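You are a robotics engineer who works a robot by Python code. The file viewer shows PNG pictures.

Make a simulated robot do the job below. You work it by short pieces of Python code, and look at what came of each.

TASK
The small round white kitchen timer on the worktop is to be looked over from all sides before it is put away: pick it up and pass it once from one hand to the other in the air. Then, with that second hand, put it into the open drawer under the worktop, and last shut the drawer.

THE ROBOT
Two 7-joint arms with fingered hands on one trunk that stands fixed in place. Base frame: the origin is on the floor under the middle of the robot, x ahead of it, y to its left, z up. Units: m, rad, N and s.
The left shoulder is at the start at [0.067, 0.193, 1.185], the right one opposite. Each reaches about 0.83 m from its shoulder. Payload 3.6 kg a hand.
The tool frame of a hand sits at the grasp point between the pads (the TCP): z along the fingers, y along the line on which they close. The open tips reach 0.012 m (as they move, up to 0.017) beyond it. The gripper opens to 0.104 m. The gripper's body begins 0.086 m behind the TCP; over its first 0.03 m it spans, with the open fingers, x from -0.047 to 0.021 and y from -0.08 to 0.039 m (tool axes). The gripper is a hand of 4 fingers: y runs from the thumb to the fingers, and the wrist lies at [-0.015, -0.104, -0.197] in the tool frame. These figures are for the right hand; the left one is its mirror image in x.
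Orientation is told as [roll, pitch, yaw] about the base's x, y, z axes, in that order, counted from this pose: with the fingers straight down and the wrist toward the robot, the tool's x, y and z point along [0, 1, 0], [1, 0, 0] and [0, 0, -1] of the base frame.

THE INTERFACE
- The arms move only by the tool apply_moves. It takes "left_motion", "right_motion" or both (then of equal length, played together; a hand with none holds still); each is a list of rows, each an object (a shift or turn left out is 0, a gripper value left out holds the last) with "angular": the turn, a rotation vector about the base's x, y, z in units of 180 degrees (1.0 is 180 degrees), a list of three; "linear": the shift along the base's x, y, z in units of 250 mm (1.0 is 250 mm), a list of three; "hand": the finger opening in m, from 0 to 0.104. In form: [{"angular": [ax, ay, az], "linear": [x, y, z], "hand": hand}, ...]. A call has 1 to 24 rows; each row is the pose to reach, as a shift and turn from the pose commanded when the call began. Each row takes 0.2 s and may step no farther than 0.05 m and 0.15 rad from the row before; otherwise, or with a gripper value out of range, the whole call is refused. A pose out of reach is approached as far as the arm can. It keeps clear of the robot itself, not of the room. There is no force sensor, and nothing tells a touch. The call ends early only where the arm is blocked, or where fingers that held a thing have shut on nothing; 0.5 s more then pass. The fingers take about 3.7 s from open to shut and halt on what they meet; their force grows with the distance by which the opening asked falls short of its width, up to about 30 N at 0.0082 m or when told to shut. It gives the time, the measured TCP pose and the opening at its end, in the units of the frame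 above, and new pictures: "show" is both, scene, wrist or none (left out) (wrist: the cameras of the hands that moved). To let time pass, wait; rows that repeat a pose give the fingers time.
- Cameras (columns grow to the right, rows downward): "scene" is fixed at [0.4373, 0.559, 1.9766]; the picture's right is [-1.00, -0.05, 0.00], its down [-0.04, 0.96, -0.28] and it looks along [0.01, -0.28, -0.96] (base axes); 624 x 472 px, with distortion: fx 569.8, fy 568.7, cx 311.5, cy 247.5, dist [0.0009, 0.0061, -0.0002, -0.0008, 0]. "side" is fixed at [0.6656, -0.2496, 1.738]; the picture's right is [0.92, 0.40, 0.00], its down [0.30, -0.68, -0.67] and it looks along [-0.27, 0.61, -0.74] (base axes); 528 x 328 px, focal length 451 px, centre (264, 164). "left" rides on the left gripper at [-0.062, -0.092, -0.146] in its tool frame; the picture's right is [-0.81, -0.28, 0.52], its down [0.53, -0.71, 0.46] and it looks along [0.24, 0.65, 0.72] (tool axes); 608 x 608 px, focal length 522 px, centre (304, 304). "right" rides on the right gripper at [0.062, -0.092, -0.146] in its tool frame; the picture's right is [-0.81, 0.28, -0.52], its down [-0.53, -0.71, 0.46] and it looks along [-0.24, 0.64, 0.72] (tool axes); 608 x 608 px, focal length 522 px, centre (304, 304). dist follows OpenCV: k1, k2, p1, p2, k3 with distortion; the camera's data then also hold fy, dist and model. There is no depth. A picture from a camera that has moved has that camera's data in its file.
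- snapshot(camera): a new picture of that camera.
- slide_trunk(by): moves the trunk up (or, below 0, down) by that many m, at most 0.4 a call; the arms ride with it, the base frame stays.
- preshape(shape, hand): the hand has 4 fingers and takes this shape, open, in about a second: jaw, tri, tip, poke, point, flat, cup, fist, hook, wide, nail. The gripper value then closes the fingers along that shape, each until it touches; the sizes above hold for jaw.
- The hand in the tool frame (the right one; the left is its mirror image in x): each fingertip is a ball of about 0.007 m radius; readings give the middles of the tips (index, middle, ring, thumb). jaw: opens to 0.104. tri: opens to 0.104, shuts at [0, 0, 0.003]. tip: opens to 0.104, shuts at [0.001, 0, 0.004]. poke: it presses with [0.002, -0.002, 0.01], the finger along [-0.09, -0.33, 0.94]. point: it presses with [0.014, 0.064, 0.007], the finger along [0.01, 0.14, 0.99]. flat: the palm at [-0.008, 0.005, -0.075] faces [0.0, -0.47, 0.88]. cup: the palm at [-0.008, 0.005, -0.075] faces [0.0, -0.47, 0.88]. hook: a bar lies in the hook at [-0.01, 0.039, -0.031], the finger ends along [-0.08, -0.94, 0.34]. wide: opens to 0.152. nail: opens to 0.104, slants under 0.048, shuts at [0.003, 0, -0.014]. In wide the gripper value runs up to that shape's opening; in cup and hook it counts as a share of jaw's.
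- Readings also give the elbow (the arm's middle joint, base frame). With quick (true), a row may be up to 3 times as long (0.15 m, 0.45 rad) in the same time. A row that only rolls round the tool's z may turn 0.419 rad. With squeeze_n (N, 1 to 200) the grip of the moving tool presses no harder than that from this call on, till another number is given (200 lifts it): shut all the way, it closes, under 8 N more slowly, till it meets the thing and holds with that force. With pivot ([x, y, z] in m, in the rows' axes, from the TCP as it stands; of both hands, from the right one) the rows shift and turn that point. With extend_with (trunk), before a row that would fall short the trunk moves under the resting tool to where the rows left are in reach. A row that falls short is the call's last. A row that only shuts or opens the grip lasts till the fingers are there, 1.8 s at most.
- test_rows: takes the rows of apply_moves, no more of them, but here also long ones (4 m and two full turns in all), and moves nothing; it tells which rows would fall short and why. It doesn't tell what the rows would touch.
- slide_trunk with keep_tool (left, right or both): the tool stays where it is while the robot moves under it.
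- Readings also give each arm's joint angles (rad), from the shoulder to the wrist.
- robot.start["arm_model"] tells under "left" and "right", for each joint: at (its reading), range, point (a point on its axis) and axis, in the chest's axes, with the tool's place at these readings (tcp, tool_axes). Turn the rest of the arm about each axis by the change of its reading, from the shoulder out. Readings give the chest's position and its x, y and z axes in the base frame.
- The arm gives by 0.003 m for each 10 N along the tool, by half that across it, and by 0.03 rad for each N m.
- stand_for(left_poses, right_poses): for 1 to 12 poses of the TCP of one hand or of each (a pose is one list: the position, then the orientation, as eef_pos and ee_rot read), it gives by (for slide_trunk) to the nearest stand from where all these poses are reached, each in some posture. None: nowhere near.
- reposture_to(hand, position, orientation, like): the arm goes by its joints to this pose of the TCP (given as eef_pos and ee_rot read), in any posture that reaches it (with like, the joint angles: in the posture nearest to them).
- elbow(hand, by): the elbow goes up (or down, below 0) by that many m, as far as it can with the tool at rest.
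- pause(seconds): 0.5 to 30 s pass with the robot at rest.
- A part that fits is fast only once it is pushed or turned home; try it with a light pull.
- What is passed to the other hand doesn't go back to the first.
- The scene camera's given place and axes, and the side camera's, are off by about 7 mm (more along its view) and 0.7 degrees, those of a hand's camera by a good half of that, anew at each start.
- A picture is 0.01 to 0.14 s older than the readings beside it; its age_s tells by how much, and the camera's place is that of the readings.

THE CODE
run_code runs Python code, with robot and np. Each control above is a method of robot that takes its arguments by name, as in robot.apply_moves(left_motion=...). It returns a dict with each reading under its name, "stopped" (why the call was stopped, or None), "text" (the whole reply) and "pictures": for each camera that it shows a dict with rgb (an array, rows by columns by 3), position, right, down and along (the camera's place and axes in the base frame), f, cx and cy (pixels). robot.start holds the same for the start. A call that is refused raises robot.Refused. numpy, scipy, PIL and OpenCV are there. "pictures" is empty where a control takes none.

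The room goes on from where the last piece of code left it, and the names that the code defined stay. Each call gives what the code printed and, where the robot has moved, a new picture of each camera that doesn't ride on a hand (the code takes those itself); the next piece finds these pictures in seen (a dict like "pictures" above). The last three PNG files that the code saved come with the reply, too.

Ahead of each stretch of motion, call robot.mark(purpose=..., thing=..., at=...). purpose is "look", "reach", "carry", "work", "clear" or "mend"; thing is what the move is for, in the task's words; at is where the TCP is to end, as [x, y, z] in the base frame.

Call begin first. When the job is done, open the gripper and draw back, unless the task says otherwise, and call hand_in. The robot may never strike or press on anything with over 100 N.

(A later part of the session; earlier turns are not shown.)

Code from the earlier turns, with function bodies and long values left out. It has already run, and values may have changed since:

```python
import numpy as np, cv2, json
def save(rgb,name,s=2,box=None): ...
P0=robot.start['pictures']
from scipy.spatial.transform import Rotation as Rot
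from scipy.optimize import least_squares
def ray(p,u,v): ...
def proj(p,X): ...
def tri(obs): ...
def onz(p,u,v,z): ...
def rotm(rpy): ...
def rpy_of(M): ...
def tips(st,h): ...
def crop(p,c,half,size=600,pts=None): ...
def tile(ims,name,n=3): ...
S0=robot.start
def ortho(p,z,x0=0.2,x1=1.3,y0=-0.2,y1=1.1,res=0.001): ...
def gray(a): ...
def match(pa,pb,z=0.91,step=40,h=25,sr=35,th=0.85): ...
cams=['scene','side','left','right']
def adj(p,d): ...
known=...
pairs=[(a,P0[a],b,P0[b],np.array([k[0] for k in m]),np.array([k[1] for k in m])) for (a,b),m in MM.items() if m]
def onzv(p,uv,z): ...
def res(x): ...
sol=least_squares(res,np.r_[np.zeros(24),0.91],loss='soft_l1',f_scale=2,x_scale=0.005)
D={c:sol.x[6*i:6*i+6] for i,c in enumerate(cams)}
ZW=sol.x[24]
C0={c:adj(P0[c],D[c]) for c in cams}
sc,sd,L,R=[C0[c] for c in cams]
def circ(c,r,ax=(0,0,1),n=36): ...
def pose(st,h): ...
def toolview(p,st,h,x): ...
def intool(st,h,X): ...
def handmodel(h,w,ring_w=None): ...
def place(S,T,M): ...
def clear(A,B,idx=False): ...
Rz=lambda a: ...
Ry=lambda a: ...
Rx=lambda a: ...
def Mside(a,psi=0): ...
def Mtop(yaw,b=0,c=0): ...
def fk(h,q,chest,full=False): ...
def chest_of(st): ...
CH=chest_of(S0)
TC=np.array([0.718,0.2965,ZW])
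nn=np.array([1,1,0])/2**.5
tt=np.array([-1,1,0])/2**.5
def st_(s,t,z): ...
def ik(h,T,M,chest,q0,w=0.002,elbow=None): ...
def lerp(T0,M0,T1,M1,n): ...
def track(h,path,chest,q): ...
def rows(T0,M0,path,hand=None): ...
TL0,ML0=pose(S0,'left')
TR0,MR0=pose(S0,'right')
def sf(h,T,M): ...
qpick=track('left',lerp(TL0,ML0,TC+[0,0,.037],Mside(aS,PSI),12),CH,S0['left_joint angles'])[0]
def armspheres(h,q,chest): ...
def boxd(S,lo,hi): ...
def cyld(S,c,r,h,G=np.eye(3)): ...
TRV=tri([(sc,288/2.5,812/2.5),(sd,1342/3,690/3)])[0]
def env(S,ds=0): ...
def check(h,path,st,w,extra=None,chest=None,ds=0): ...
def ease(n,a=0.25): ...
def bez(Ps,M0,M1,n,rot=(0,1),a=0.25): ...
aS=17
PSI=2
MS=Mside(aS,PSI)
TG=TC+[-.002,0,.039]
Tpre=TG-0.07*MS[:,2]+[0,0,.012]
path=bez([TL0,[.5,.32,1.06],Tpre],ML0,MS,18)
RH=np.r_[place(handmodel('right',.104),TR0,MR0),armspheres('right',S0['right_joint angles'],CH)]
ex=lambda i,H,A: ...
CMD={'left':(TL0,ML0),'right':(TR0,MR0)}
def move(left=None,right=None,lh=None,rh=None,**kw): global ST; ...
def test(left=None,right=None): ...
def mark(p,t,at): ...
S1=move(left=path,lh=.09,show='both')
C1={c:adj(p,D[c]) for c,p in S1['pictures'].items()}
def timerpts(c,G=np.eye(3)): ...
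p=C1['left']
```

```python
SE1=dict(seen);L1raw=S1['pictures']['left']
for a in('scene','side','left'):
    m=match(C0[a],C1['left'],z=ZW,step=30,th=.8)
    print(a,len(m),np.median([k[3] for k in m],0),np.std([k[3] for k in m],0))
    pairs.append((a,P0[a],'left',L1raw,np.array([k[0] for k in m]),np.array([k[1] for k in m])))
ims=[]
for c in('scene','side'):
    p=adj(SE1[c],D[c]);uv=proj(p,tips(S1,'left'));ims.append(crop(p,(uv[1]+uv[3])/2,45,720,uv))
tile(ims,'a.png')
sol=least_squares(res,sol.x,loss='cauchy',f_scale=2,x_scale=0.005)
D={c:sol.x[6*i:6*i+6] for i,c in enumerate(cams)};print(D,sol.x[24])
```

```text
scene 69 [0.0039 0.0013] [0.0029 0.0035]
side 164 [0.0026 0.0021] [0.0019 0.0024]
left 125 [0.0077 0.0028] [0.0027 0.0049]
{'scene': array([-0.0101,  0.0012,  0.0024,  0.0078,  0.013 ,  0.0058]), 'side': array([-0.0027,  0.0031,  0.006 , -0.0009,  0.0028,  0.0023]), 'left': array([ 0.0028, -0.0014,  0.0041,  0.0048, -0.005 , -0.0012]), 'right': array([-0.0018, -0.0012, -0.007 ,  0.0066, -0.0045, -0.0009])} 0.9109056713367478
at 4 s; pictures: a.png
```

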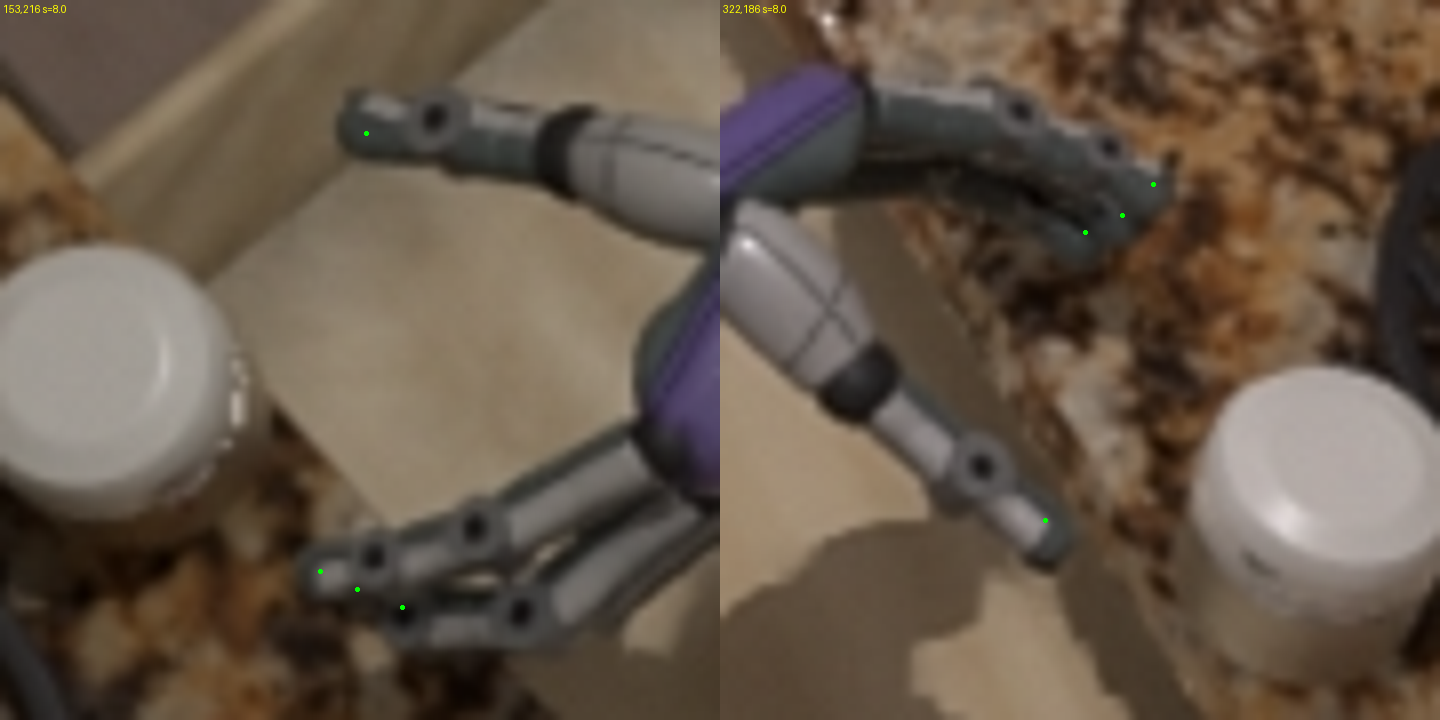

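```python
t1=tips(S1,'left')
known+=[('scene',P0['scene'],t1[3],(153+368/8,216+125/8),.6),('scene',P0['scene'],t1[0],(153+326/8,216+572/8),.6),
('side',P0['side'],t1[3],(322+(1043-720)/8,186+535/8),.6),('side',P0['side'],t1[0],(322+(1145-720)/8,186+190/8),.8)]
sol=least_squares(res,sol.x,loss='cauchy',f_scale=2,x_scale=0.005)
D={c:sol.x[6*i:6*i+6] for i,c in enumerate(cams)};ZW=sol.x[24];print(D,ZW,sol.fun[24:54])
C0={c:adj(P0[c],D[c]) for c in cams};sc,sd,L,R=[C0[c] for c in cams];L1=adj(L1raw,D['left'])
sil=[(sc,np.array([(120,290),(280,115),(170,165),(370,140),(510,340),(340,497),(140,360)])/10+(136,235),.5),
(sd,(np.array([(905,108),(1088,255),(1020,140),(800,160),(900,512),(1062,360),(752,250),(725,350)])-(600,0))/10+(366,221),.5),
(L,(np.array([(1292,260),(1530,64),(1400,115),(1610,115),(1722,380),(1510,553),(1650,480),(1350,395),(1650,205)])-(1200,0))/5+(316,24),1),
(L1,np.array([(715,793),(800,843),(881,990),(860,1040),(670,815),(620,855),(770,1102),(850,910)])/2,1.2)]
def hull(p,c,r,h,ax=np.array([0,0,1.])):
    pts=np.r_[circ(c+ax*.002,r,ax,72),circ(c+ax*h*.55,r,ax,72),circ(c+ax*(h-.007),r*.97,ax,72),circ(c+ax*(h-.003),r*.9,ax,72),circ(c+ax*h,r*.65,ax,72)]
    return cv2.convexHull(proj(p,pts).astype(np.float32))
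def rs(x):
    r=[]
    for p,uv,s in sil:
        H=hull(p,np.array([x[0],x[1],ZW]),x[2],x[3]);r+=[cv2.pointPolygonTest(H,(float(u),float(v)),True)/s for u,v in uv]
    return np.array(r)
s2=least_squares(rs,[.719,.296,.0315,.059],diff_step=1e-3,x_scale=.001);print(s2.x,s2.fun.round(1))
```

```text
{'scene': array([-0.0107,  0.002 ,  0.0021,  0.008 ,  0.0132,  0.0056]), 'side': array([-0.0019,  0.003 ,  0.0059, -0.0012,  0.0026,  0.0023]), 'left': array([ 0.0027, -0.0011,  0.0049,  0.0048, -0.0051, -0.0013]), 'right': array([-0.0017, -0.0011, -0.0064,  0.007 , -0.0052, -0.0011])} 0.9101055555605466 [ 1.0083 -0.2809 -0.3795 -0.5544 -0.8389  0.8939 -1.3823  0.0994  0.3364  0.4522  0.9177  0.6579  0.5563  0.7836  0.7731  1.366   0.1954  0.0505
  0.0904  0.1208 -0.1009  0.4258 -0.13    1.6675 -0.7716 -0.0385  0.4856 -1.9007  1.3578 -0.2693]
[0.7169 0.2961 0.031  0.0599] [ 0.7 -0.5 -0.2  0.7 -0.7  0.7  0.5 -0.8 -0.7 -1.9  0.8 -0.3 -0.5 -0.1  0.5 -0.6 -1.   0.  -0.9 -0.7 -0.7  0.4  0.5  0.7 -1.5  1.9 -1.3  0.2  0.2
  0.8  0.9  1.9]
at 4 s; pictures: none, as the robot has not moved
```

```python
TC=np.array([.7169,.2961,ZW]);TG=TC+[-.002,0,.038]
path=bez([Tpre,TG-.03*MS[:,2]+[0,0,.002],TG],MS,MS,6)
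check('left',path,S1,.085,lambda i,H,A:{'timer':cyld(H,TC,.031,.06)})
mark('reach','kitchen timer',TG)
S2=move(left=path+[path[-1]],lh=[.09,.09,.09,.086,.082,.078,0.0],squeeze_n=12,show='both')
p=adj(S2['pictures']['left'],D['left']);crop(p,(304,304),304,1216,proj(p,np.r_[timerpts(TC),tips(S2,'left')])).save('a.png')
```

```text
{'h_top': (0.004, 5), 'h_trivet': (0.015, 5), 'a_front': (0.024, 5), 'a_inner': (0.057, 5), 'timer': (0.007, 5)} ikerr 0.0 margin 0.49 q [ 1.02  0.23 -0.34  1.39 -0.76 -1.11  2.51] elbow [0.25  0.256 0.939]
clock: 7.2
left_eef_pos: [0.7152, 0.2964, 0.9485]
left_ee_rot: [-1.276, -0.001, 1.604]
left_gripper_width: 0.0558
left_shape: jaw
left_fingertips: [[-0.0052, 0.0336, 0.0044], [0.0107, 0.0363, 0.004], [0.0268, 0.0346, -0.0001], [0.0003, -0.0369, 0.003]]
left_joint angles: [1.042, 0.297, -0.429, 1.391, -0.705, -1.152, 2.571]
left_elbow: [0.2537, 0.2701, 0.9446]
right_eef_pos: [0.53, 0.002, 1.1549]
right_ee_rot: [0.0, 0.001, 0.0]
right_gripper_width: 0.1036
right_shape: jaw
right_fingertips: [[0.0069, 0.0581, 0.0029], [-0.011, 0.06, 0.0034], [-0.0279, 0.0587, -0.0002], [0.0002, -0.0598, 0.0017]]
right_joint angles: [2.384, 0.389, -1.459, 1.724, -1.845, 1.607, -1.826]
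right_elbow: [0.3465, -0.2814, 1.29]
left joints allow a turn about the tool's z of: [3.84, -3.84]
trunk travel left (down, up): [-0.417, 0.119]
chest position: [0.0487, 0.0006, 1.195]
chest axes: [[0.8933, 0.0, -0.4494], [0.0, 1.0, 0.0], [0.4494, 0.0, 0.8933]]
left err [0.0003 0.0003 0.0004] [ 0.0011 -0.0019 -0.0017]
right err [0. 0. 0.] [0. 0. 0.]
at 7 s; pictures: scene, side, a.png
```

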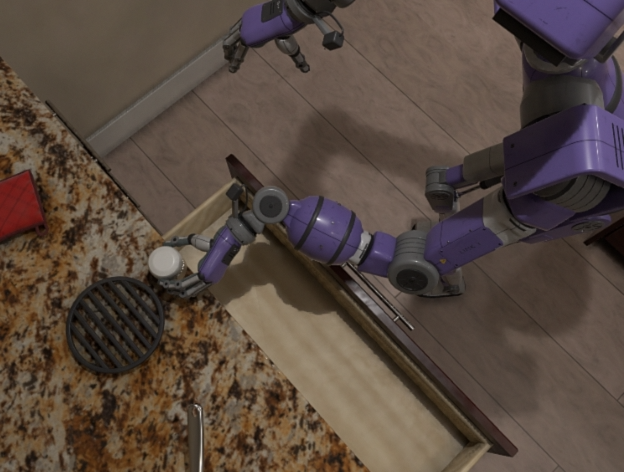

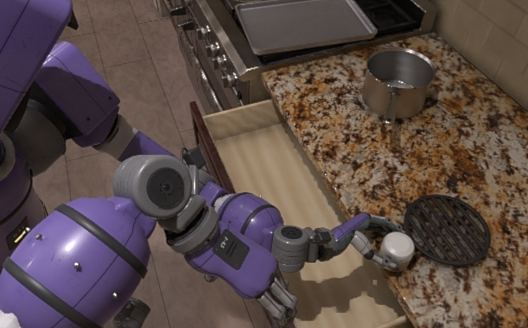

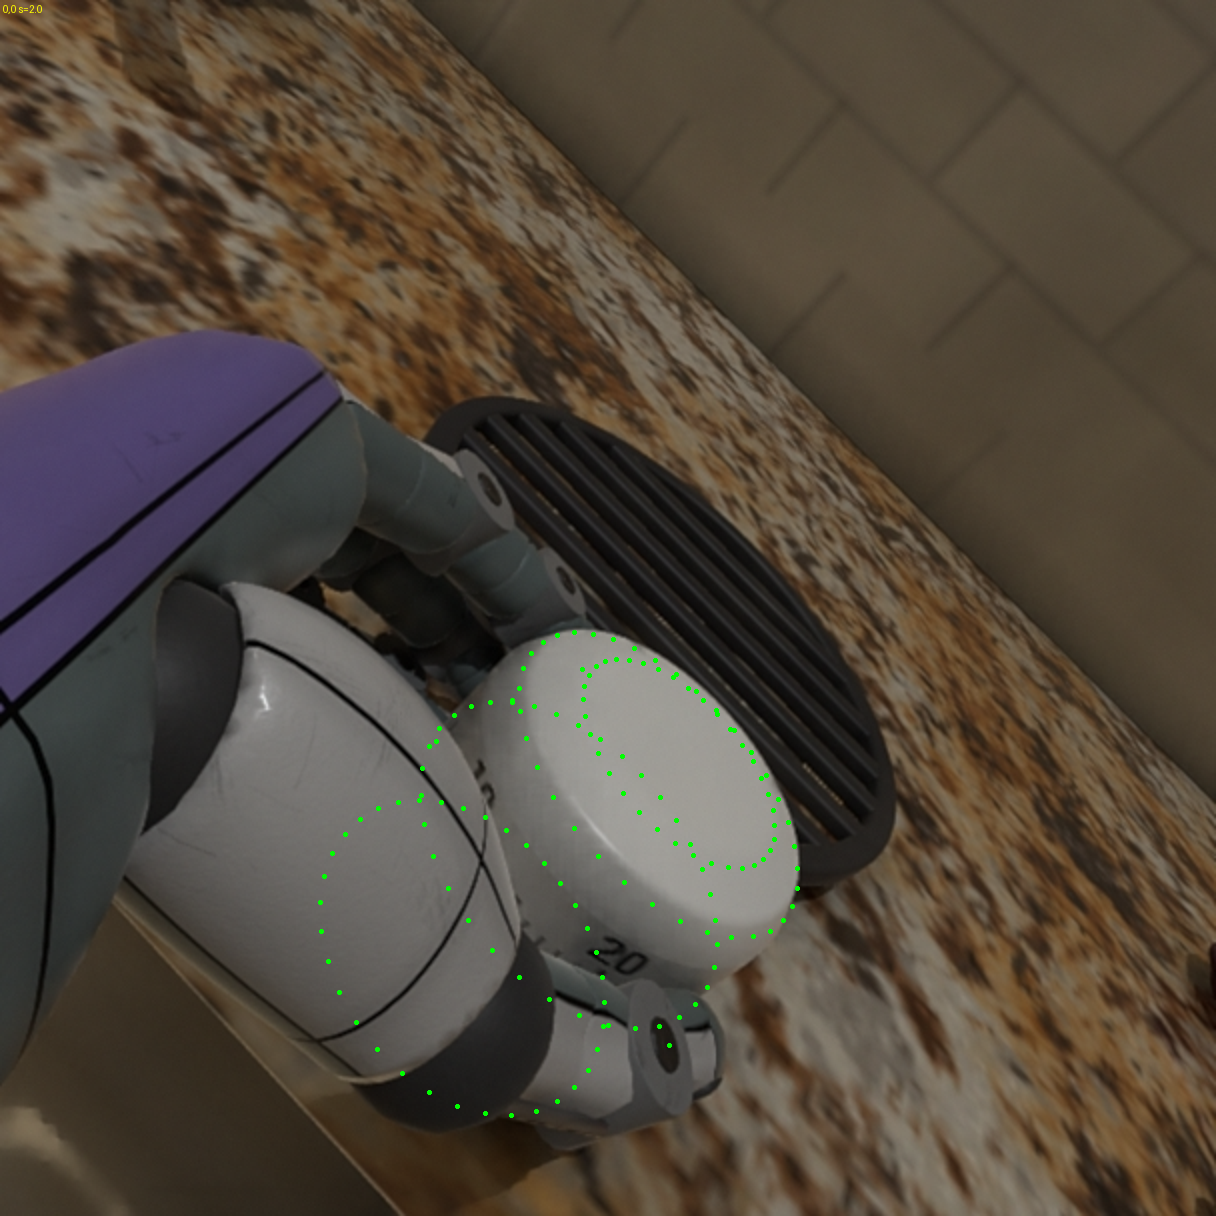

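```python
T2,M2=pose(S2,'left');cL=M2.T@(TC-T2);GL=M2.T
Tl=TG+[-.004,-.004,.045]
mark('carry','kitchen timer',Tl)
S3=move(left=bez([TG,TG+[0,0,.03],Tl],MS,MS,5,a=.4),show='both')
T3,M3=pose(S3,'left')
ims=[]
p=adj(S3['pictures']['left'],D['left']);ims.append(crop(p,(304,420),170,680,proj(p,timerpts(T3+M3@cL,M3@GL))))
for c in('scene','side'):
    p=adj(robot.snapshot(camera=c)['pictures'][c],D[c]);ims.append(crop(p,proj(p,T3-[.02,0,0])[0],50,680,proj(p,tips(S3,'left'))))
tile(ims,'a.png')
```

```text
clock: 8.4
left_eef_pos: [0.7102, 0.2929, 0.9953]
left_ee_rot: [-1.276, 0.0, 1.604]
left_gripper_width: 0.0555
left_shape: jaw
left_fingertips: [[-0.0052, 0.0336, 0.0044], [0.0103, 0.0347, 0.004], [0.0273, 0.034, 0.0005], [0.0003, -0.0369, 0.003]]
left_joint angles: [1.072, 0.295, -0.398, 1.503, -0.653, -1.234, 2.443]
left_elbow: [0.2598, 0.2735, 0.9489]
right_eef_pos: [0.5302, 0.0021, 1.1549]
right_ee_rot: [0.0, 0.001, 0.0]
right_gripper_width: 0.1036
right_shape: jaw
right_fingertips: [[0.0069, 0.0581, 0.0029], [-0.011, 0.06, 0.0034], [-0.0279, 0.0587, -0.0002], [0.0002, -0.0598, 0.0017]]
right_joint angles: [2.384, 0.389, -1.459, 1.724, -1.845, 1.607, -1.826]
right_elbow: [0.3465, -0.2814, 1.29]
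left joints allow a turn about the tool's z of: [3.665, -3.84]
trunk travel left (down, up): [-0.417, 0.119]
chest position: [0.0489, 0.0007, 1.195]
chest axes: [[0.8933, 0.0, -0.4495], [0.0, 1.0, -0.0001], [0.4495, 0.0, 0.8933]]
left err [-0.0007  0.0008  0.0022] [ 0.0001 -0.0019 -0.0017]
right err [0.0002 0.0001 0.    ] [0. 0. 0.]
at 8 s; pictures: scene, side
```

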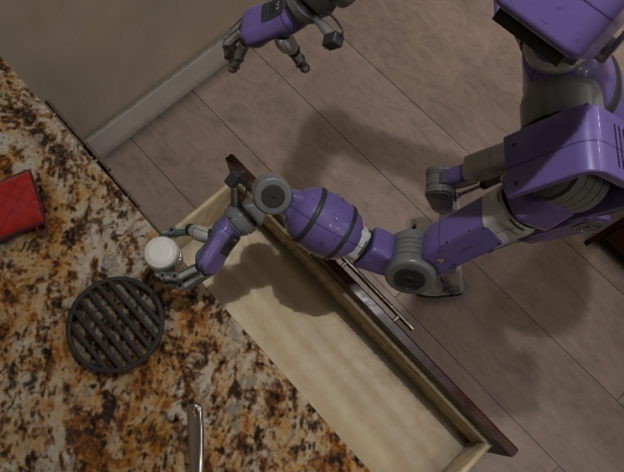

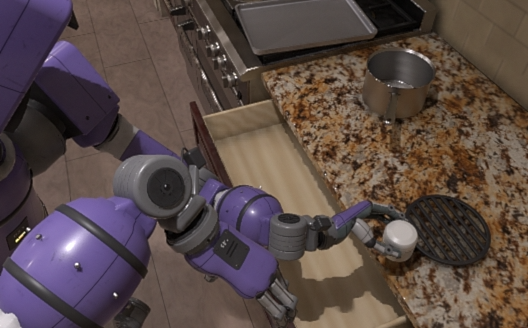

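View /workdir/runs/start0/a.png

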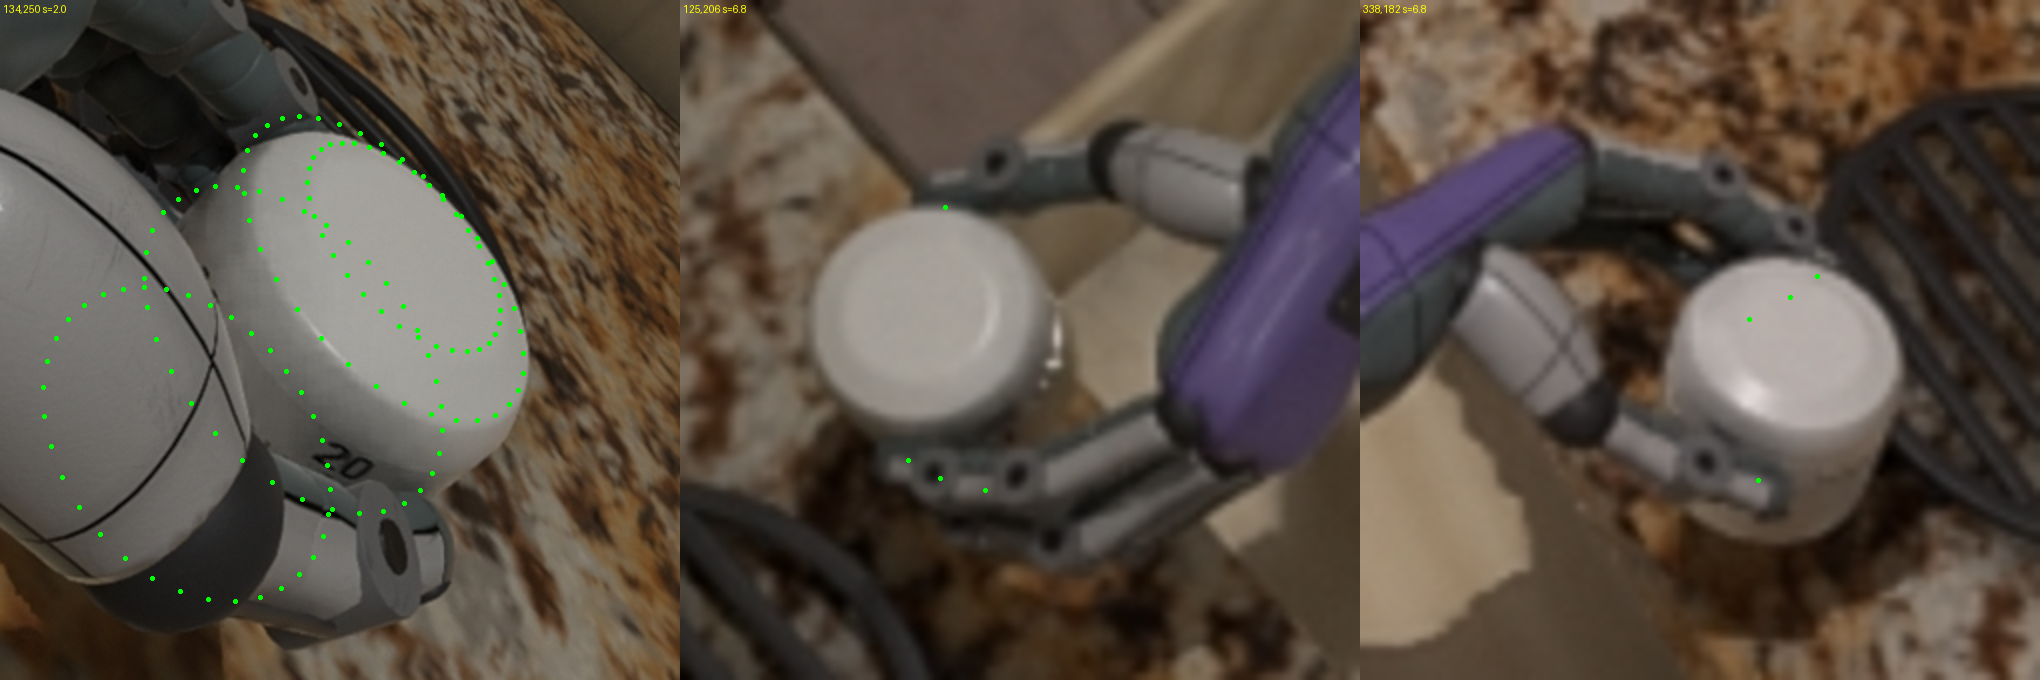

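```python
for n,a,b in[('tIP',(996,161),(1704,460)),('iPIP',(1017,475),(1723,174)),('iDIP',(934,473),(1796,226)),('tMCP',(1112,162),(1585,410)),('knuckle',(1175,375),(1572,165))]:
    X,e=tri([(sc,125+(a[0]-680)/6.8,206+a[1]/6.8),(sd,338+(b[0]-1360)/6.8,182+b[1]/6.8)]);print(n,intool(S3,'left',X),e)
def handmodel(h,w,ring_w=None):
    d=(0.104-w)/2;dr=d if ring_w is None else (0.104-ring_w)/2
    S=[]
    def chain(pts,rs,n=4):
        for (a,b),(ra,rb) in zip(zip(pts,pts[1:]),zip(rs,rs[1:])):
            for t in np.linspace(0,1,n): S.append([*(np.array(a)*(1-t)+np.array(b)*t),ra*(1-t)+rb*t])
    chain([(.012,.025,-.075),(.009,.043,-.037),(.007,.052-.4*d,-.0135),(.006,.059-d,.003)],[.01,.01,.009,.007])
    chain([(-.011,.033,-.077),(-.011,.064-.3*d,-.04),(-.011,.066-.7*d,-.014),(-.011,.059-d,.004)],[.01,.01,.009,.007])
    chain([(-.034,.03,-.077),(-.032,.06-.3*dr,-.042),(-.03,.063-.7*dr,-.017),(-.028,.06-dr,0)],[.01,.01,.009,.007])
    chain([(0,-.028,-.085),(0,-.036,-.064),(0,-.044+.05*d,-.044),(0,-.053+.45*d,-.018),(0,-.06+d,.002)],[.014,.016,.012,.01,.007])
    for x in(.007,-.012,-.031): chain([(x,.022,-.082),(x,-.04,-.118)],[.016,.018],6)
    chain([(-.015,-.06,-.138),(-.015,-.104,-.197)],[.042,.06],3)
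    chain([(.02,-.065,-.14),(.066,-.1,-.158)],[.012,.026],3)
    S=np.array(S)
    if h=='left': S[:,0]*=-1
    return S
A=place(handmodel('left',.056),np.array([-.002,0,.038]),Mside(17))
for yaw in(-15,-10,-5,0,5):
    print(yaw,[ (dx,np.round(clear(A,place(handmodel('right',.076),np.array([0,0,.046])+Mtop(yaw)[:,0]*dx,Mtop(yaw)))*1000,1)) for dx in(0,.003,.006)])
G=Rz(-22)@Ry(3)@Rx(25);PH=np.array([.61,.17,1.04]);MH=G@Mside(17)
MRh=G@Mtop(-3);TRpre=PH+G@[.002,0,.008+.055]
pl=bez([CMD['left'][0],[.68,.25,1.03],PH],MS,MH,10,a=.35);pr=bez([TR0,[.57,.07,1.15],TRpre],MR0,MRh,10,a=.35)
ql=S3['left_joint angles'];LS=[]
for T,M in pl:
    ql=ik('left',T,M,CH,ql)[0];LS.append((np.r_[place(handmodel('left',.056),T,M),armspheres('left',ql,CH)],T+M@cL,M@GL))
check('left',pl,S3,.056)
check('right',pr,S3,.09,lambda i,H,A:{'other':clear(np.r_[H,A],LS[i][0]),'timer':cyld(H,LS[i][1],.031,.06,LS[i][2])})
test(pl+[pl[-1]]*4,pr+lerp(TRpre,MRh,TRpre-G[:,2]*.055,MRh,4))
```

```text
tIP [-0.0084 -0.0454 -0.0164] [0.0003, 0.0003]
iPIP [-0.0162  0.0424 -0.0339] [0.0001, 0.0001]
iDIP [-0.0137  0.0397 -0.0086] [0.0001, 0.0001]
tMCP [-0.0029 -0.0442 -0.0486] [0.0015, 0.0015]
knuckle [-0.0165  0.0194 -0.0767] [0.0003, 0.0003]
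-15 [(0, np.float64(3.3)), (0.003, np.float64(1.5)), (0.006, np.float64(-0.6))]
-10 [(0, np.float64(6.2)), (0.003, np.float64(3.9)), (0.006, np.float64(1.8))]
-5 [(0, np.float64(9.6)), (0.003, np.float64(7.0)), (0.006, np.float64(4.5))]
0 [(0, np.float64(12.8)), (0.003, np.float64(10.5)), (0.006, np.float64(7.7))]
5 [(0, np.float64(10.8)), (0.003, np.float64(13.3)), (0.006, np.float64(11.3))]
{'h_top': (0.051, 0), 'h_trivet': (0.052, 0), 'a_front': (0.05, 0)} ikerr 0.0 margin 0.44 q [ 0.87  0.49 -0.61  2.08 -0.68 -1.21  2.08] elbow [0.199 0.326 0.935]
{'other': (0.01, 5), 'timer': (0.037, 9)} ikerr 0.0 margin 0.4 q [ 2.16  0.03 -1.44  1.31 -2.12  1.45 -1.26] elbow [ 0.376 -0.172  1.229]
every row is in reach
left fingertips at the last pose, as now bent (base frame): [[0.627, 0.194, 1.059], [0.625, 0.204, 1.045], [0.618, 0.212, 1.031], [0.6, 0.138, 1.024]]
right fingertips at the last pose, as now bent (base frame): [[0.666, 0.149, 1.043], [0.66, 0.135, 1.035], [0.653, 0.119, 1.032], [0.558, 0.192, 1.05]]
at 8 s; pictures: scene, side
```

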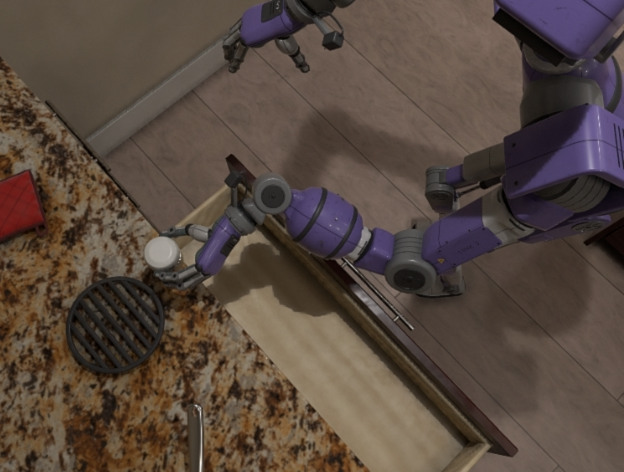

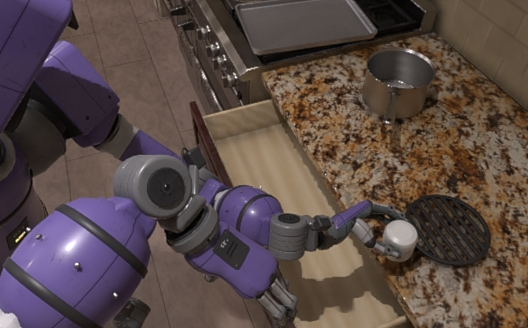

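```python
Gt=G@Rx(3)
MRh=Gt@Mtop(5);TRpre=PH+Gt@[.002,-.001,.008+.05]+MRh[:,0]*.005
pr=bez([TR0,[.59,.04,1.17],TRpre+Gt[:,2]*.05+[.01,0,0],TRpre],MR0,MRh,10,a=.35)
check('right',pr,S3,.09,lambda i,H,A:{'other':clear(np.r_[H,A],LS[i][0]),'o%d'%i:clear(np.r_[H,A],LS[i][0]),'timer':cyld(H,LS[i][1],.031,.06,LS[i][2])})
test(pl+[pl[-1]]*4,pr+lerp(TRpre,MRh,TRpre-Gt[:,2]*.05,MRh,4))
```

```text
{'other': (0.018, 9), 'timer': (0.032, 9), 'o4': (0.036, 4), 'o5': (0.025, 5), 'o6': (0.05, 6), 'o7': (0.034, 7), 'o8': (0.022, 8), 'o9': (0.018, 9)} ikerr 0.0 margin 0.41 q [ 2.16  0.1  -1.5   1.41 -2.15  1.3  -1.28] elbow [ 0.377 -0.194  1.228]
every row is in reach
left fingertips at the last pose, as now bent (base frame): [[0.627, 0.194, 1.059], [0.625, 0.204, 1.045], [0.618, 0.212, 1.031], [0.6, 0.138, 1.024]]
right fingertips at the last pose, as now bent (base frame): [[0.669, 0.159, 1.049], [0.665, 0.145, 1.04], [0.66, 0.128, 1.035], [0.556, 0.189, 1.048]]
at 8 s; pictures: scene, side
```

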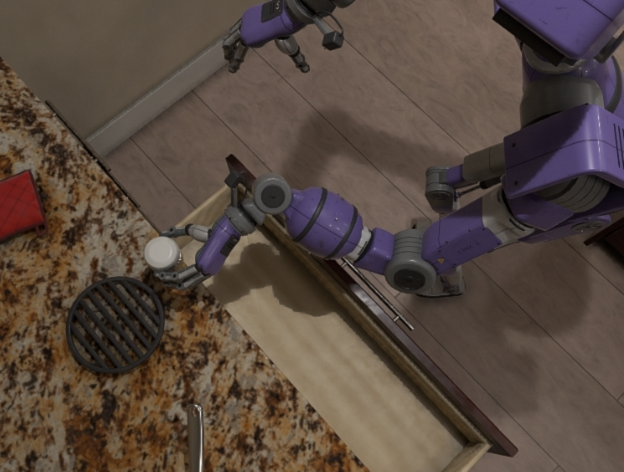

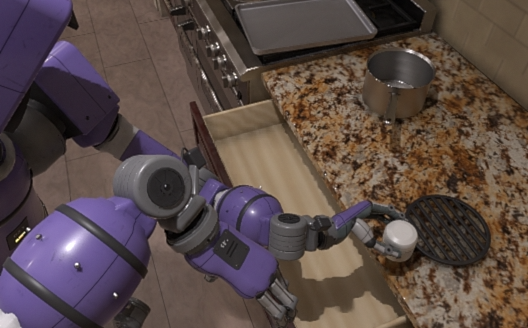

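```python
mark('carry','kitchen timer',PH)
S4=move(left=pl,right=pr,rh=.08,show='wrist')
def snap(c): return adj(robot.snapshot(camera=c)['pictures'][c],D[c])
C4={c:snap(c) for c in cams}
T4,M4=pose(S4,'left');ims=[]
for c,h in(('left',250),('right',250),('scene',70),('side',70)):
    p=C4[c];cc=(330,350) if c=='left' else (280,350) if c=='right' else proj(p,T4+[-.02,0,.02])[0]
    ims.append(crop(p,cc,h,750 if h>100 else 750,proj(p,np.r_[tips(S4,'left'),tips(S4,'right')])))
tile(ims,'h.png',2)
```

```text
clock: 10.9
left_eef_pos: [0.6104, 0.169, 1.0401]
left_ee_rot: [-1.215, -0.433, 1.164]
left_gripper_width: 0.0551
left_shape: jaw
left_fingertips: [[-0.0049, 0.0346, 0.0041], [0.0103, 0.0347, 0.004], [0.0273, 0.0336, 0.0005], [0.0003, -0.0369, 0.003]]
left_joint angles: [0.888, 0.51, -0.635, 2.075, -0.663, -1.236, 2.1]
left_elbow: [0.2042, 0.3305, 0.9358]
right_eef_pos: [0.605, 0.1462, 1.0942]
right_ee_rot: [0.49, 0.014, -0.305]
right_gripper_width: 0.0817
right_shape: jaw
right_fingertips: [[0.0069, 0.0465, 0.0047], [-0.0106, 0.0469, 0.0034], [-0.027, 0.0485, 0.0009], [0.0003, -0.0482, 0.0026]]
right_joint angles: [2.162, 0.096, -1.489, 1.407, -2.15, 1.309, -1.288]
right_elbow: [0.38, -0.1925, 1.2259]
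left joints allow a turn about the tool's z of: [2.443, -2.094]
right joints allow a turn about the tool's z of: [1.047, -1.047]
trunk travel left (down, up): [-0.417, 0.119]
chest position: [0.049, 0.0006, 1.1945]
chest axes: [[0.8929, 0.0, -0.4503], [0.0, 1.0, 0.0], [0.4503, 0.0, 0.8929]]
left err [ 0.0004 -0.001   0.0001] [-0.002   0.0022  0.0021]
right err [-0.0001 -0.0002  0.0013] [-0.0003  0.0029  0.002 ]
at 11 s; pictures: scene, side, h.png
```

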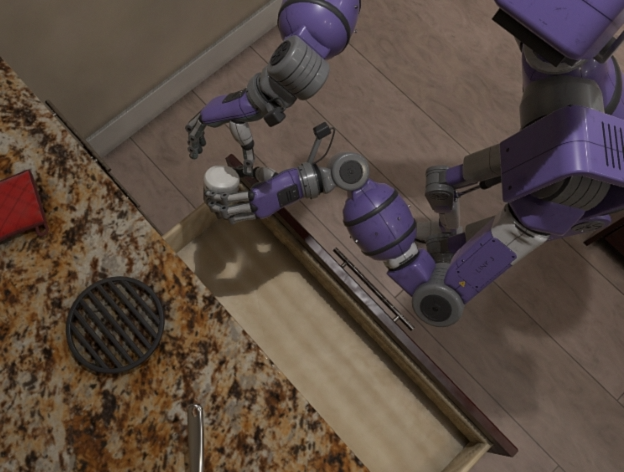

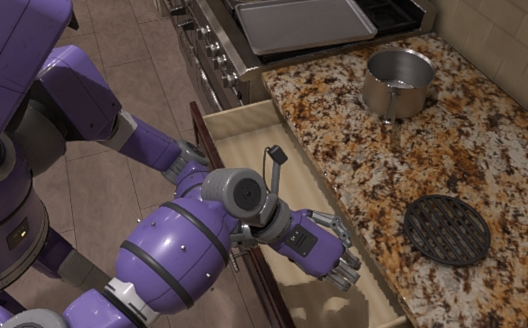

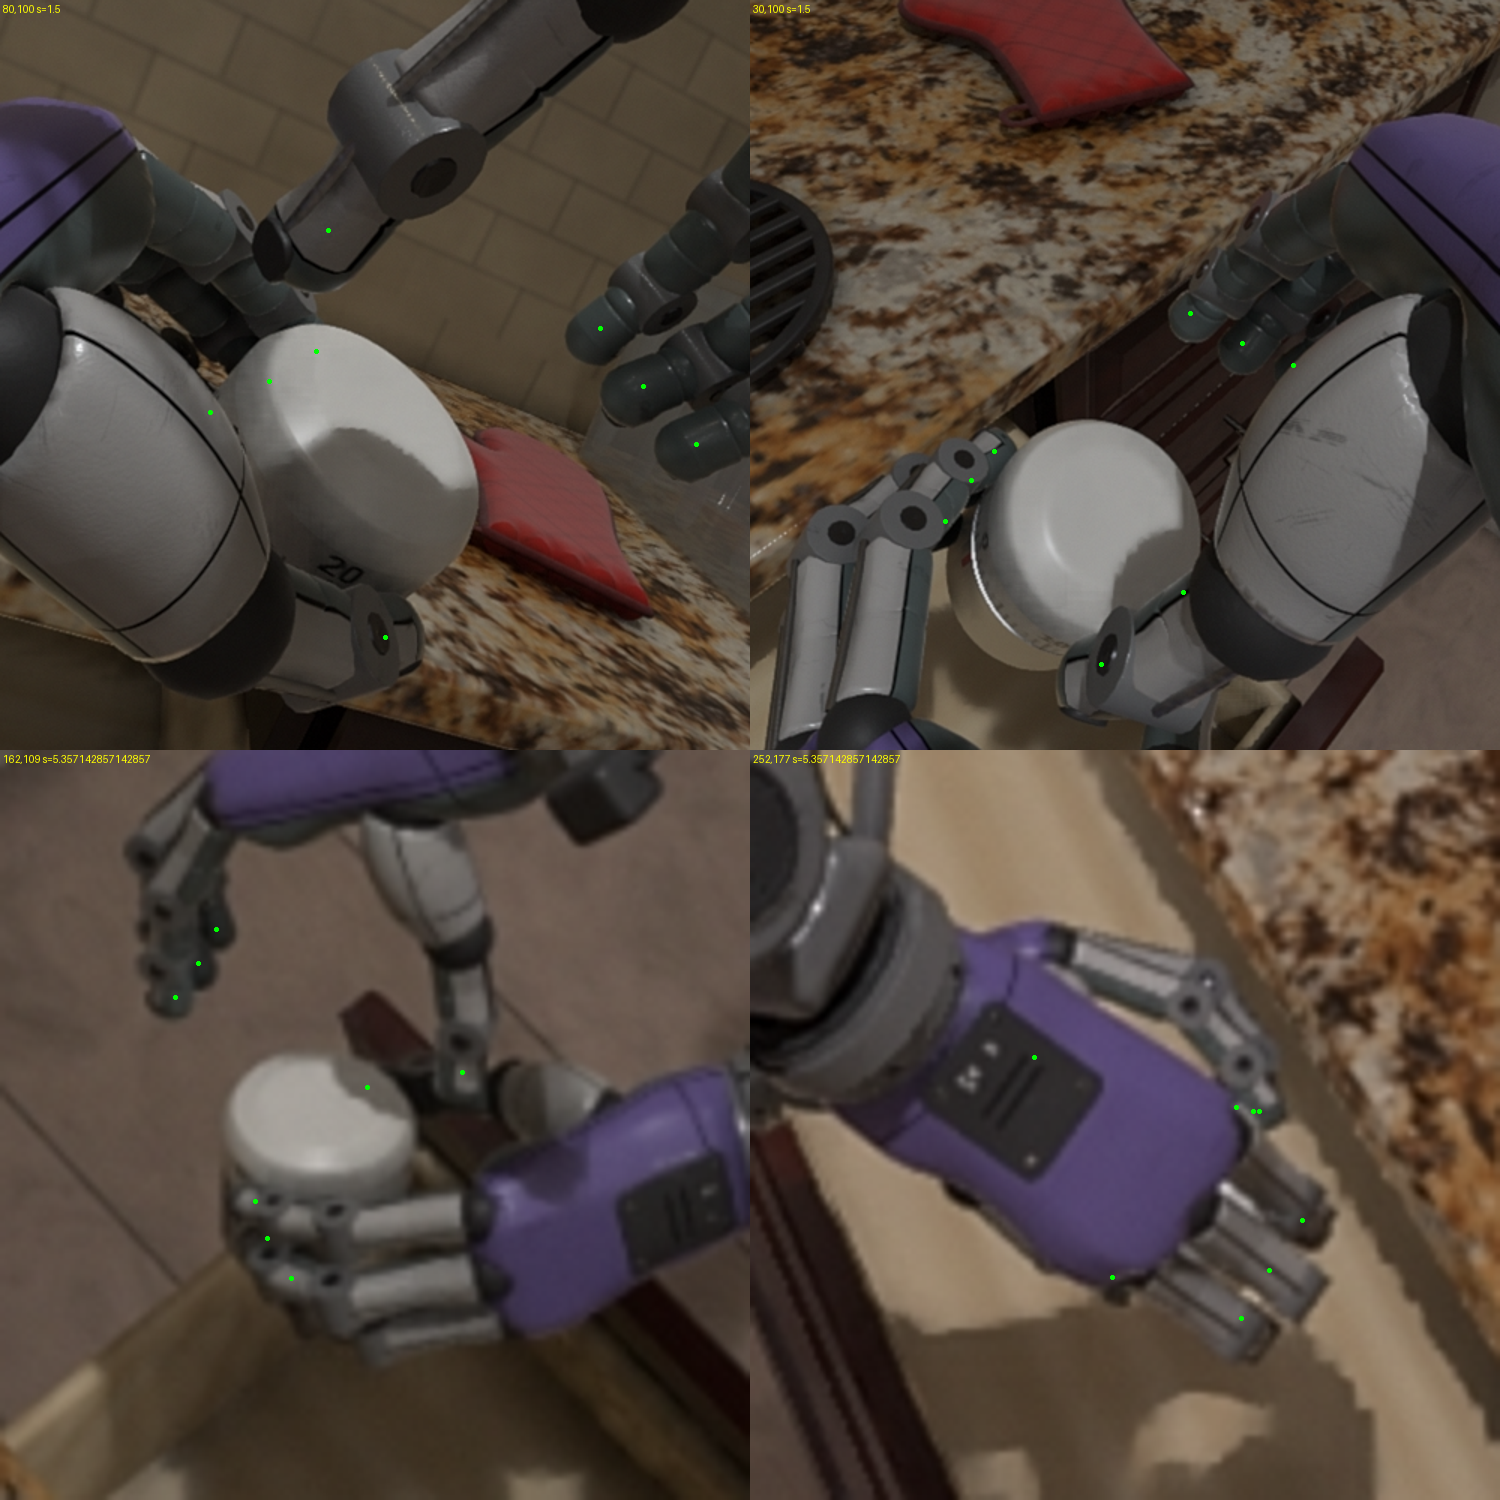

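View /workdir/runs/start0/h.png

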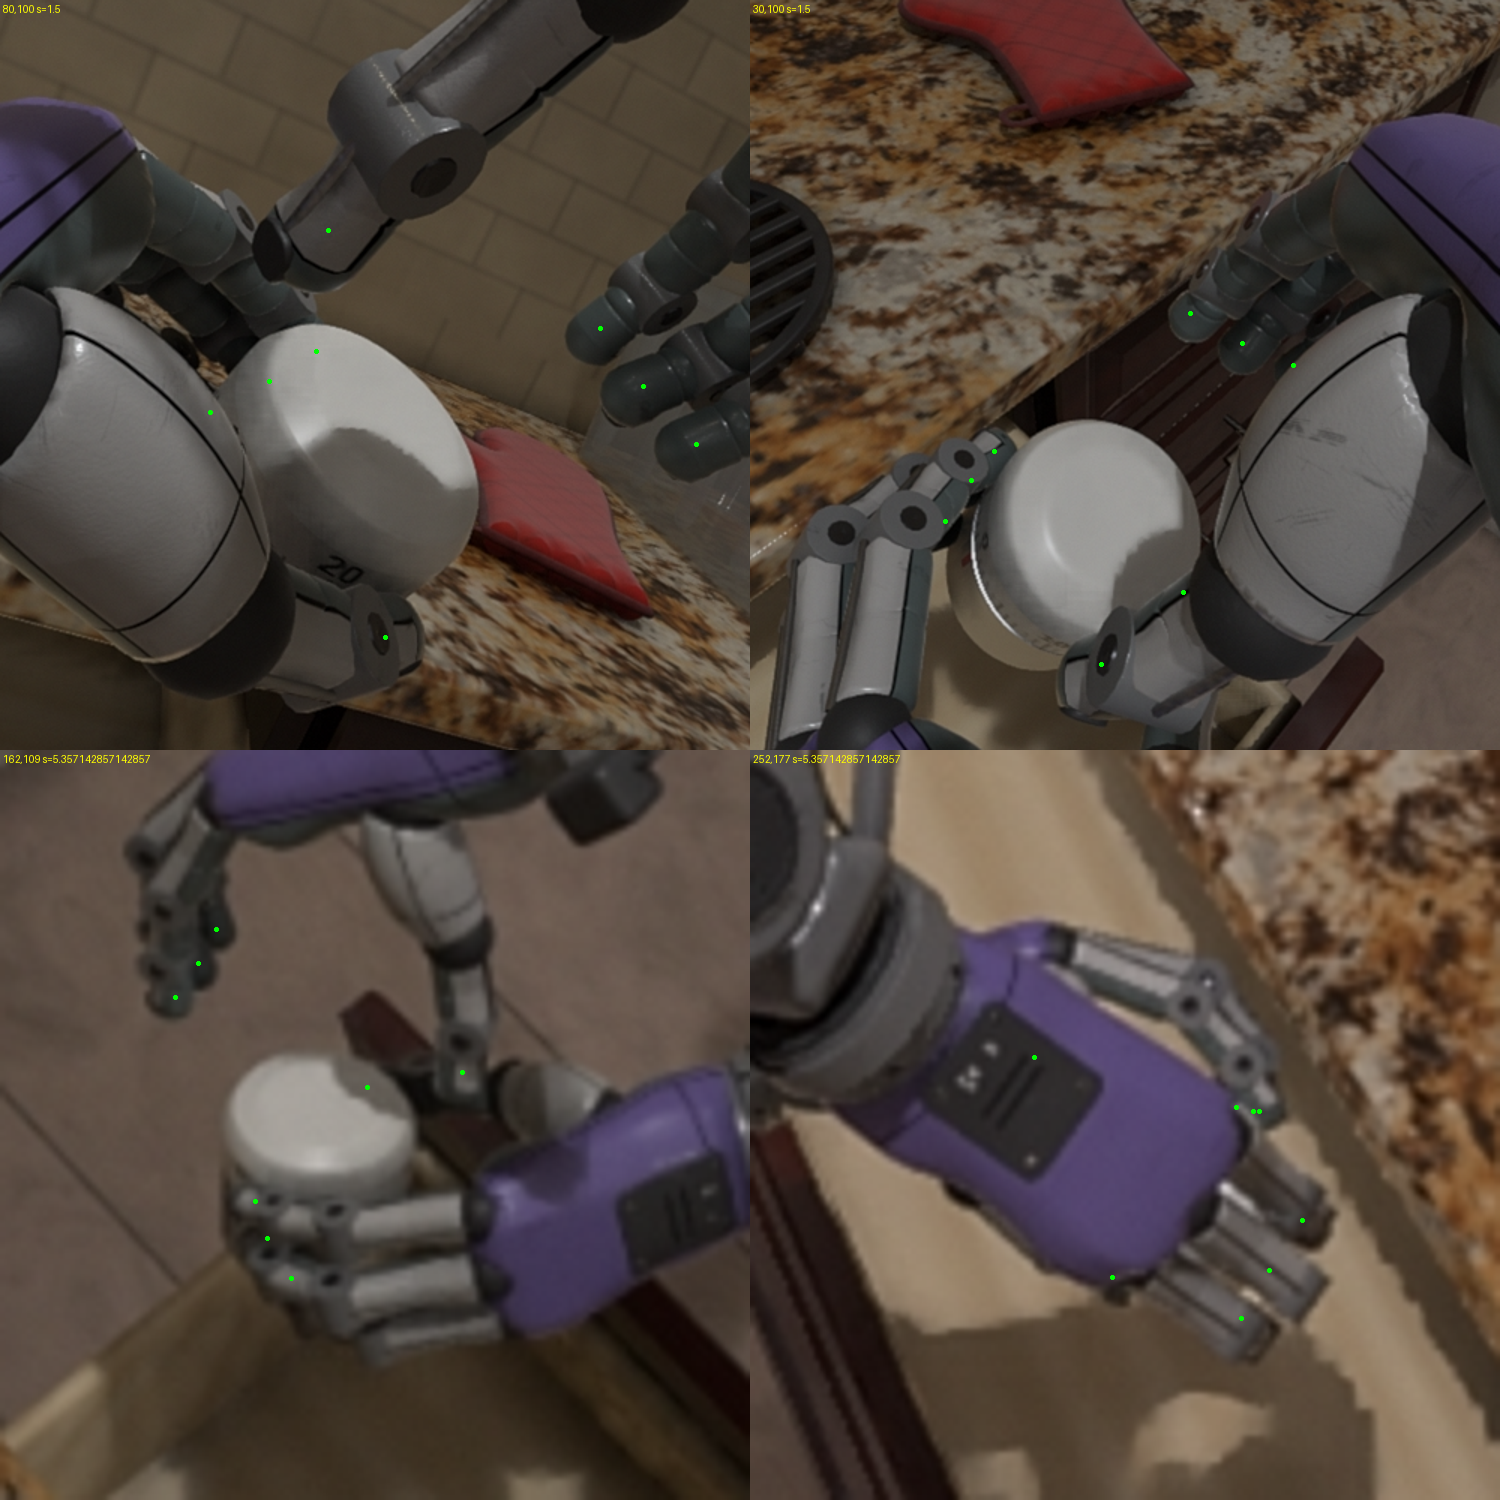

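```python
sil4=[(C4['left'],np.array([(318,323),(280,330),(240,362),(380,345),(440,400),(478,480),(470,540),(445,575),(420,595)])/1.5+(80,100),2),
(C4['right'],(np.array([(1090,420),(1030,440),(1150,438),(1195,500),(1200,540),(1000,472),(958,530),(947,575),(965,630),(1030,670)])-(750,0))/1.5+(30,100),1.5),
(C4['scene'],(np.array([(310,1053),(226,1110),(222,1200),(415,1130),(260,1067),(380,1075)])-(0,750))/5.357+(162,109),.8)]
def fitpose(sils,c0,G0,r=.0305,h=.06):
    def f(x):
        Gx=G0@Rot.from_rotvec([x[3]-1,x[4]-1,0]).as_matrix();c=c0+G0@(x[:3]-1)*.03+G0[:,2]*.03-Gx[:,2]*.03;o=[]
        for p,uv,s in sils:
            H=hull(p,c,r,h,Gx[:,2]);o+=[cv2.pointPolygonTest(H,(float(u),float(v)),True)/s for u,v in uv]
        return np.array(o),c,Gx
    s=least_squares(lambda x:f(x)[0],np.ones(5),diff_step=3e-3);print('shift',(s.x[:3]-1)*.03,'tilt',np.degrees(s.x[3:]-1),s.fun.round(1));return f(s.x)[1:]
c4,G4=fitpose(sil4,T4+M4@cL,M4@Mside(17).T)
Tr4,Mr4=pose(S4,'right')
print('in right tool: top',Mr4.T@(c4+G4[:,2]*.06-Tr4),'axis',Mr4.T@G4[:,2])
print('left tips in timer frame',(tips(S4,'left')-c4)@G4)
ims=[]
for c,h in(('left',130),('right',110),('scene',35)):
    p=C4[c];ims.append(crop(p,proj(p,c4+G4[:,2]*.035)[0],h,600,hull(p,c4,.0305,.06,G4[:,2])[::2,0]))
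tile(ims,'f.png')
A=place(handmodel('left',.055),T4,M4)
for yaw in(-5,0,5,10):
    M=G4@Mtop(yaw)
    print(yaw,[(hh,round(1000*clear(A,place(handmodel('right',.076),c4+G4[:,2]*hh+M[:,0]*.004,M)),1)) for hh in(.07,.06,.05,.044,.04,.036)])
```

```text
shift [-0.0015 -0.0005  0.001 ] tilt [-1.4656  1.5649] [-0.  -1.3 -2.6 -0.1 -0.3  1.   0.7 -2.2 -1.9  0.2 -0.8 -0.4 -0.6 -0.9 -0.1  0.8 -0.3 -0.5 -0.1  0.7 -0.9 -2.1 -0.3  0.1  1.7]
in right tool: top [-0.0039  0.0001  0.0362] axis [ 0.0766  0.0329 -0.9965]
left tips in timer frame [[ 0.0049  0.0352  0.0419]
 [ 0.0007  0.0357  0.0273]
 [-0.0072  0.035   0.0118]
 [ 0.0025 -0.0361  0.0353]]
-5 [(0.07, np.float64(9.1)), (0.06, np.float64(7.4)), (0.05, np.float64(5.7)), (0.044, np.float64(5.8)), (0.04, np.float64(5.6)), (0.036, np.float64(5.7))]
0 [(0.07, np.float64(12.5)), (0.06, np.float64(10.8)), (0.05, np.float64(9.2)), (0.044, np.float64(9.3)), (0.04, np.float64(8.9)), (0.036, np.float64(9.0))]
5 [(0.07, np.float64(15.0)), (0.06, np.float64(13.3)), (0.05, np.float64(11.8)), (0.044, np.float64(12.1)), (0.04, np.float64(12.0)), (0.036, np.float64(12.2))]
10 [(0.07, np.float64(15.3)), (0.06, np.float64(12.8)), (0.05, np.float64(11.1)), (0.044, np.float64(10.1)), (0.04, np.float64(9.4)), (0.036, np.float64(9.1))]
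at 11 s; pictures: f.png
```

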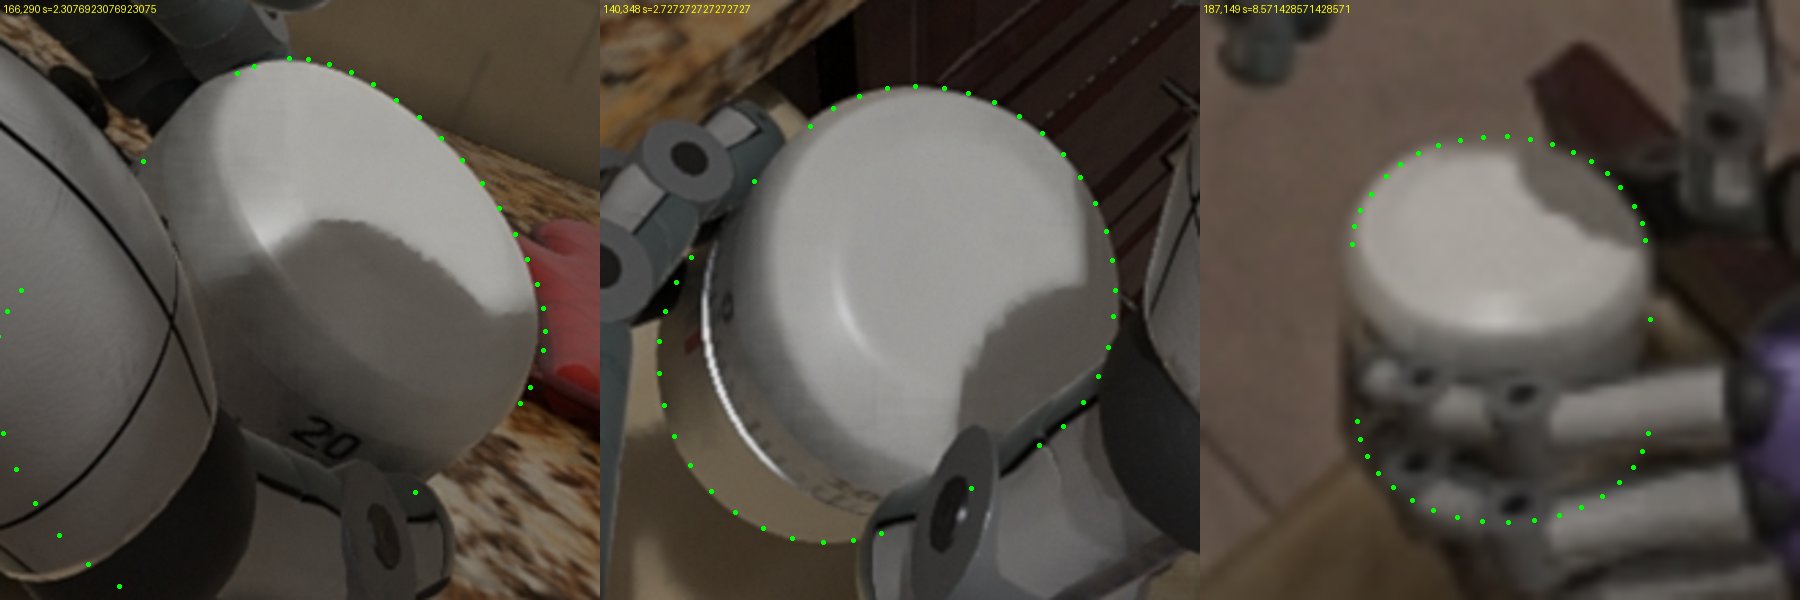

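```python
Gh=G4@Rx(1.0)@Ry(-0.7);mid=c4+G4[:,2]*.04
MRg=Gh@Mtop(5);TRg=mid+Gh[:,2]*.002+MRg[:,0]*.004
pr=bez([CMD['right'][0],TRg+Gh[:,2]*.03,TRg],CMD['right'][1],MRg,6,rot=(0,.6),a=.35)
test(right=pr)
mark('reach','kitchen timer',TRg)
S5=move(right=pr,rh=.076)
def four(st,name,c):
    C={k:snap(k) for k in cams};ims=[]
    for k,h in(('left',250),('right',250),('scene',70),('side',70)):
        p=C[k];cc=(330,350) if k=='left' else (280,350) if k=='right' else proj(p,c)[0]
        ims.append(crop(p,cc,h,750,proj(p,np.r_[tips(st,'left'),tips(st,'right')])))
    tile(ims,name,2);return C
C5=four(S5,'h5.png',TRg)
```

```text
every row is in reach
right fingertips at the last pose, as now bent (base frame): [[0.658, 0.164, 1.044], [0.653, 0.149, 1.036], [0.649, 0.133, 1.033], [0.565, 0.186, 1.045]]
clock: 12.6
left_eef_pos: [0.6105, 0.1691, 1.0401]
left_ee_rot: [-1.215, -0.433, 1.166]
left_gripper_width: 0.0549
left_shape: jaw
left_fingertips: [[-0.0049, 0.0346, 0.0041], [0.0103, 0.0347, 0.004], [0.0274, 0.0338, 0.0002], [0.0012, -0.0372, 0.0031]]
left_joint angles: [0.888, 0.51, -0.634, 2.075, -0.663, -1.236, 2.1]
left_elbow: [0.2042, 0.3305, 0.9358]
right_eef_pos: [0.6114, 0.17, 1.0451]
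right_ee_rot: [0.431, 0.029, -0.297]
right_gripper_width: 0.075
right_shape: jaw
right_fingertips: [[0.006, 0.0448, 0.0036], [-0.0113, 0.0453, 0.0048], [-0.0271, 0.0459, 0.0002], [0.0, -0.0459, 0.0026]]
right_joint angles: [2.107, -0.014, -1.545, 1.264, -2.168, 1.271, -1.326]
right_elbow: [0.3756, -0.1589, 1.2085]
right joints allow a turn about the tool's z of: [0.698, -1.047]
trunk travel left (down, up): [-0.417, 0.119]
chest position: [0.049, 0.0006, 1.1945]
chest axes: [[0.8929, 0.0, -0.4503], [0.0, 1.0, 0.0], [0.4503, 0.0, 0.8929]]
left err [ 0.0005 -0.0009  0.0001] [-0.002   0.0022  0.0041]
right err [ 0.0002  0.0001 -0.0006] [ 0.0005 -0.0024 -0.0007]
at 13 s; pictures: scene, side, h5.png
```

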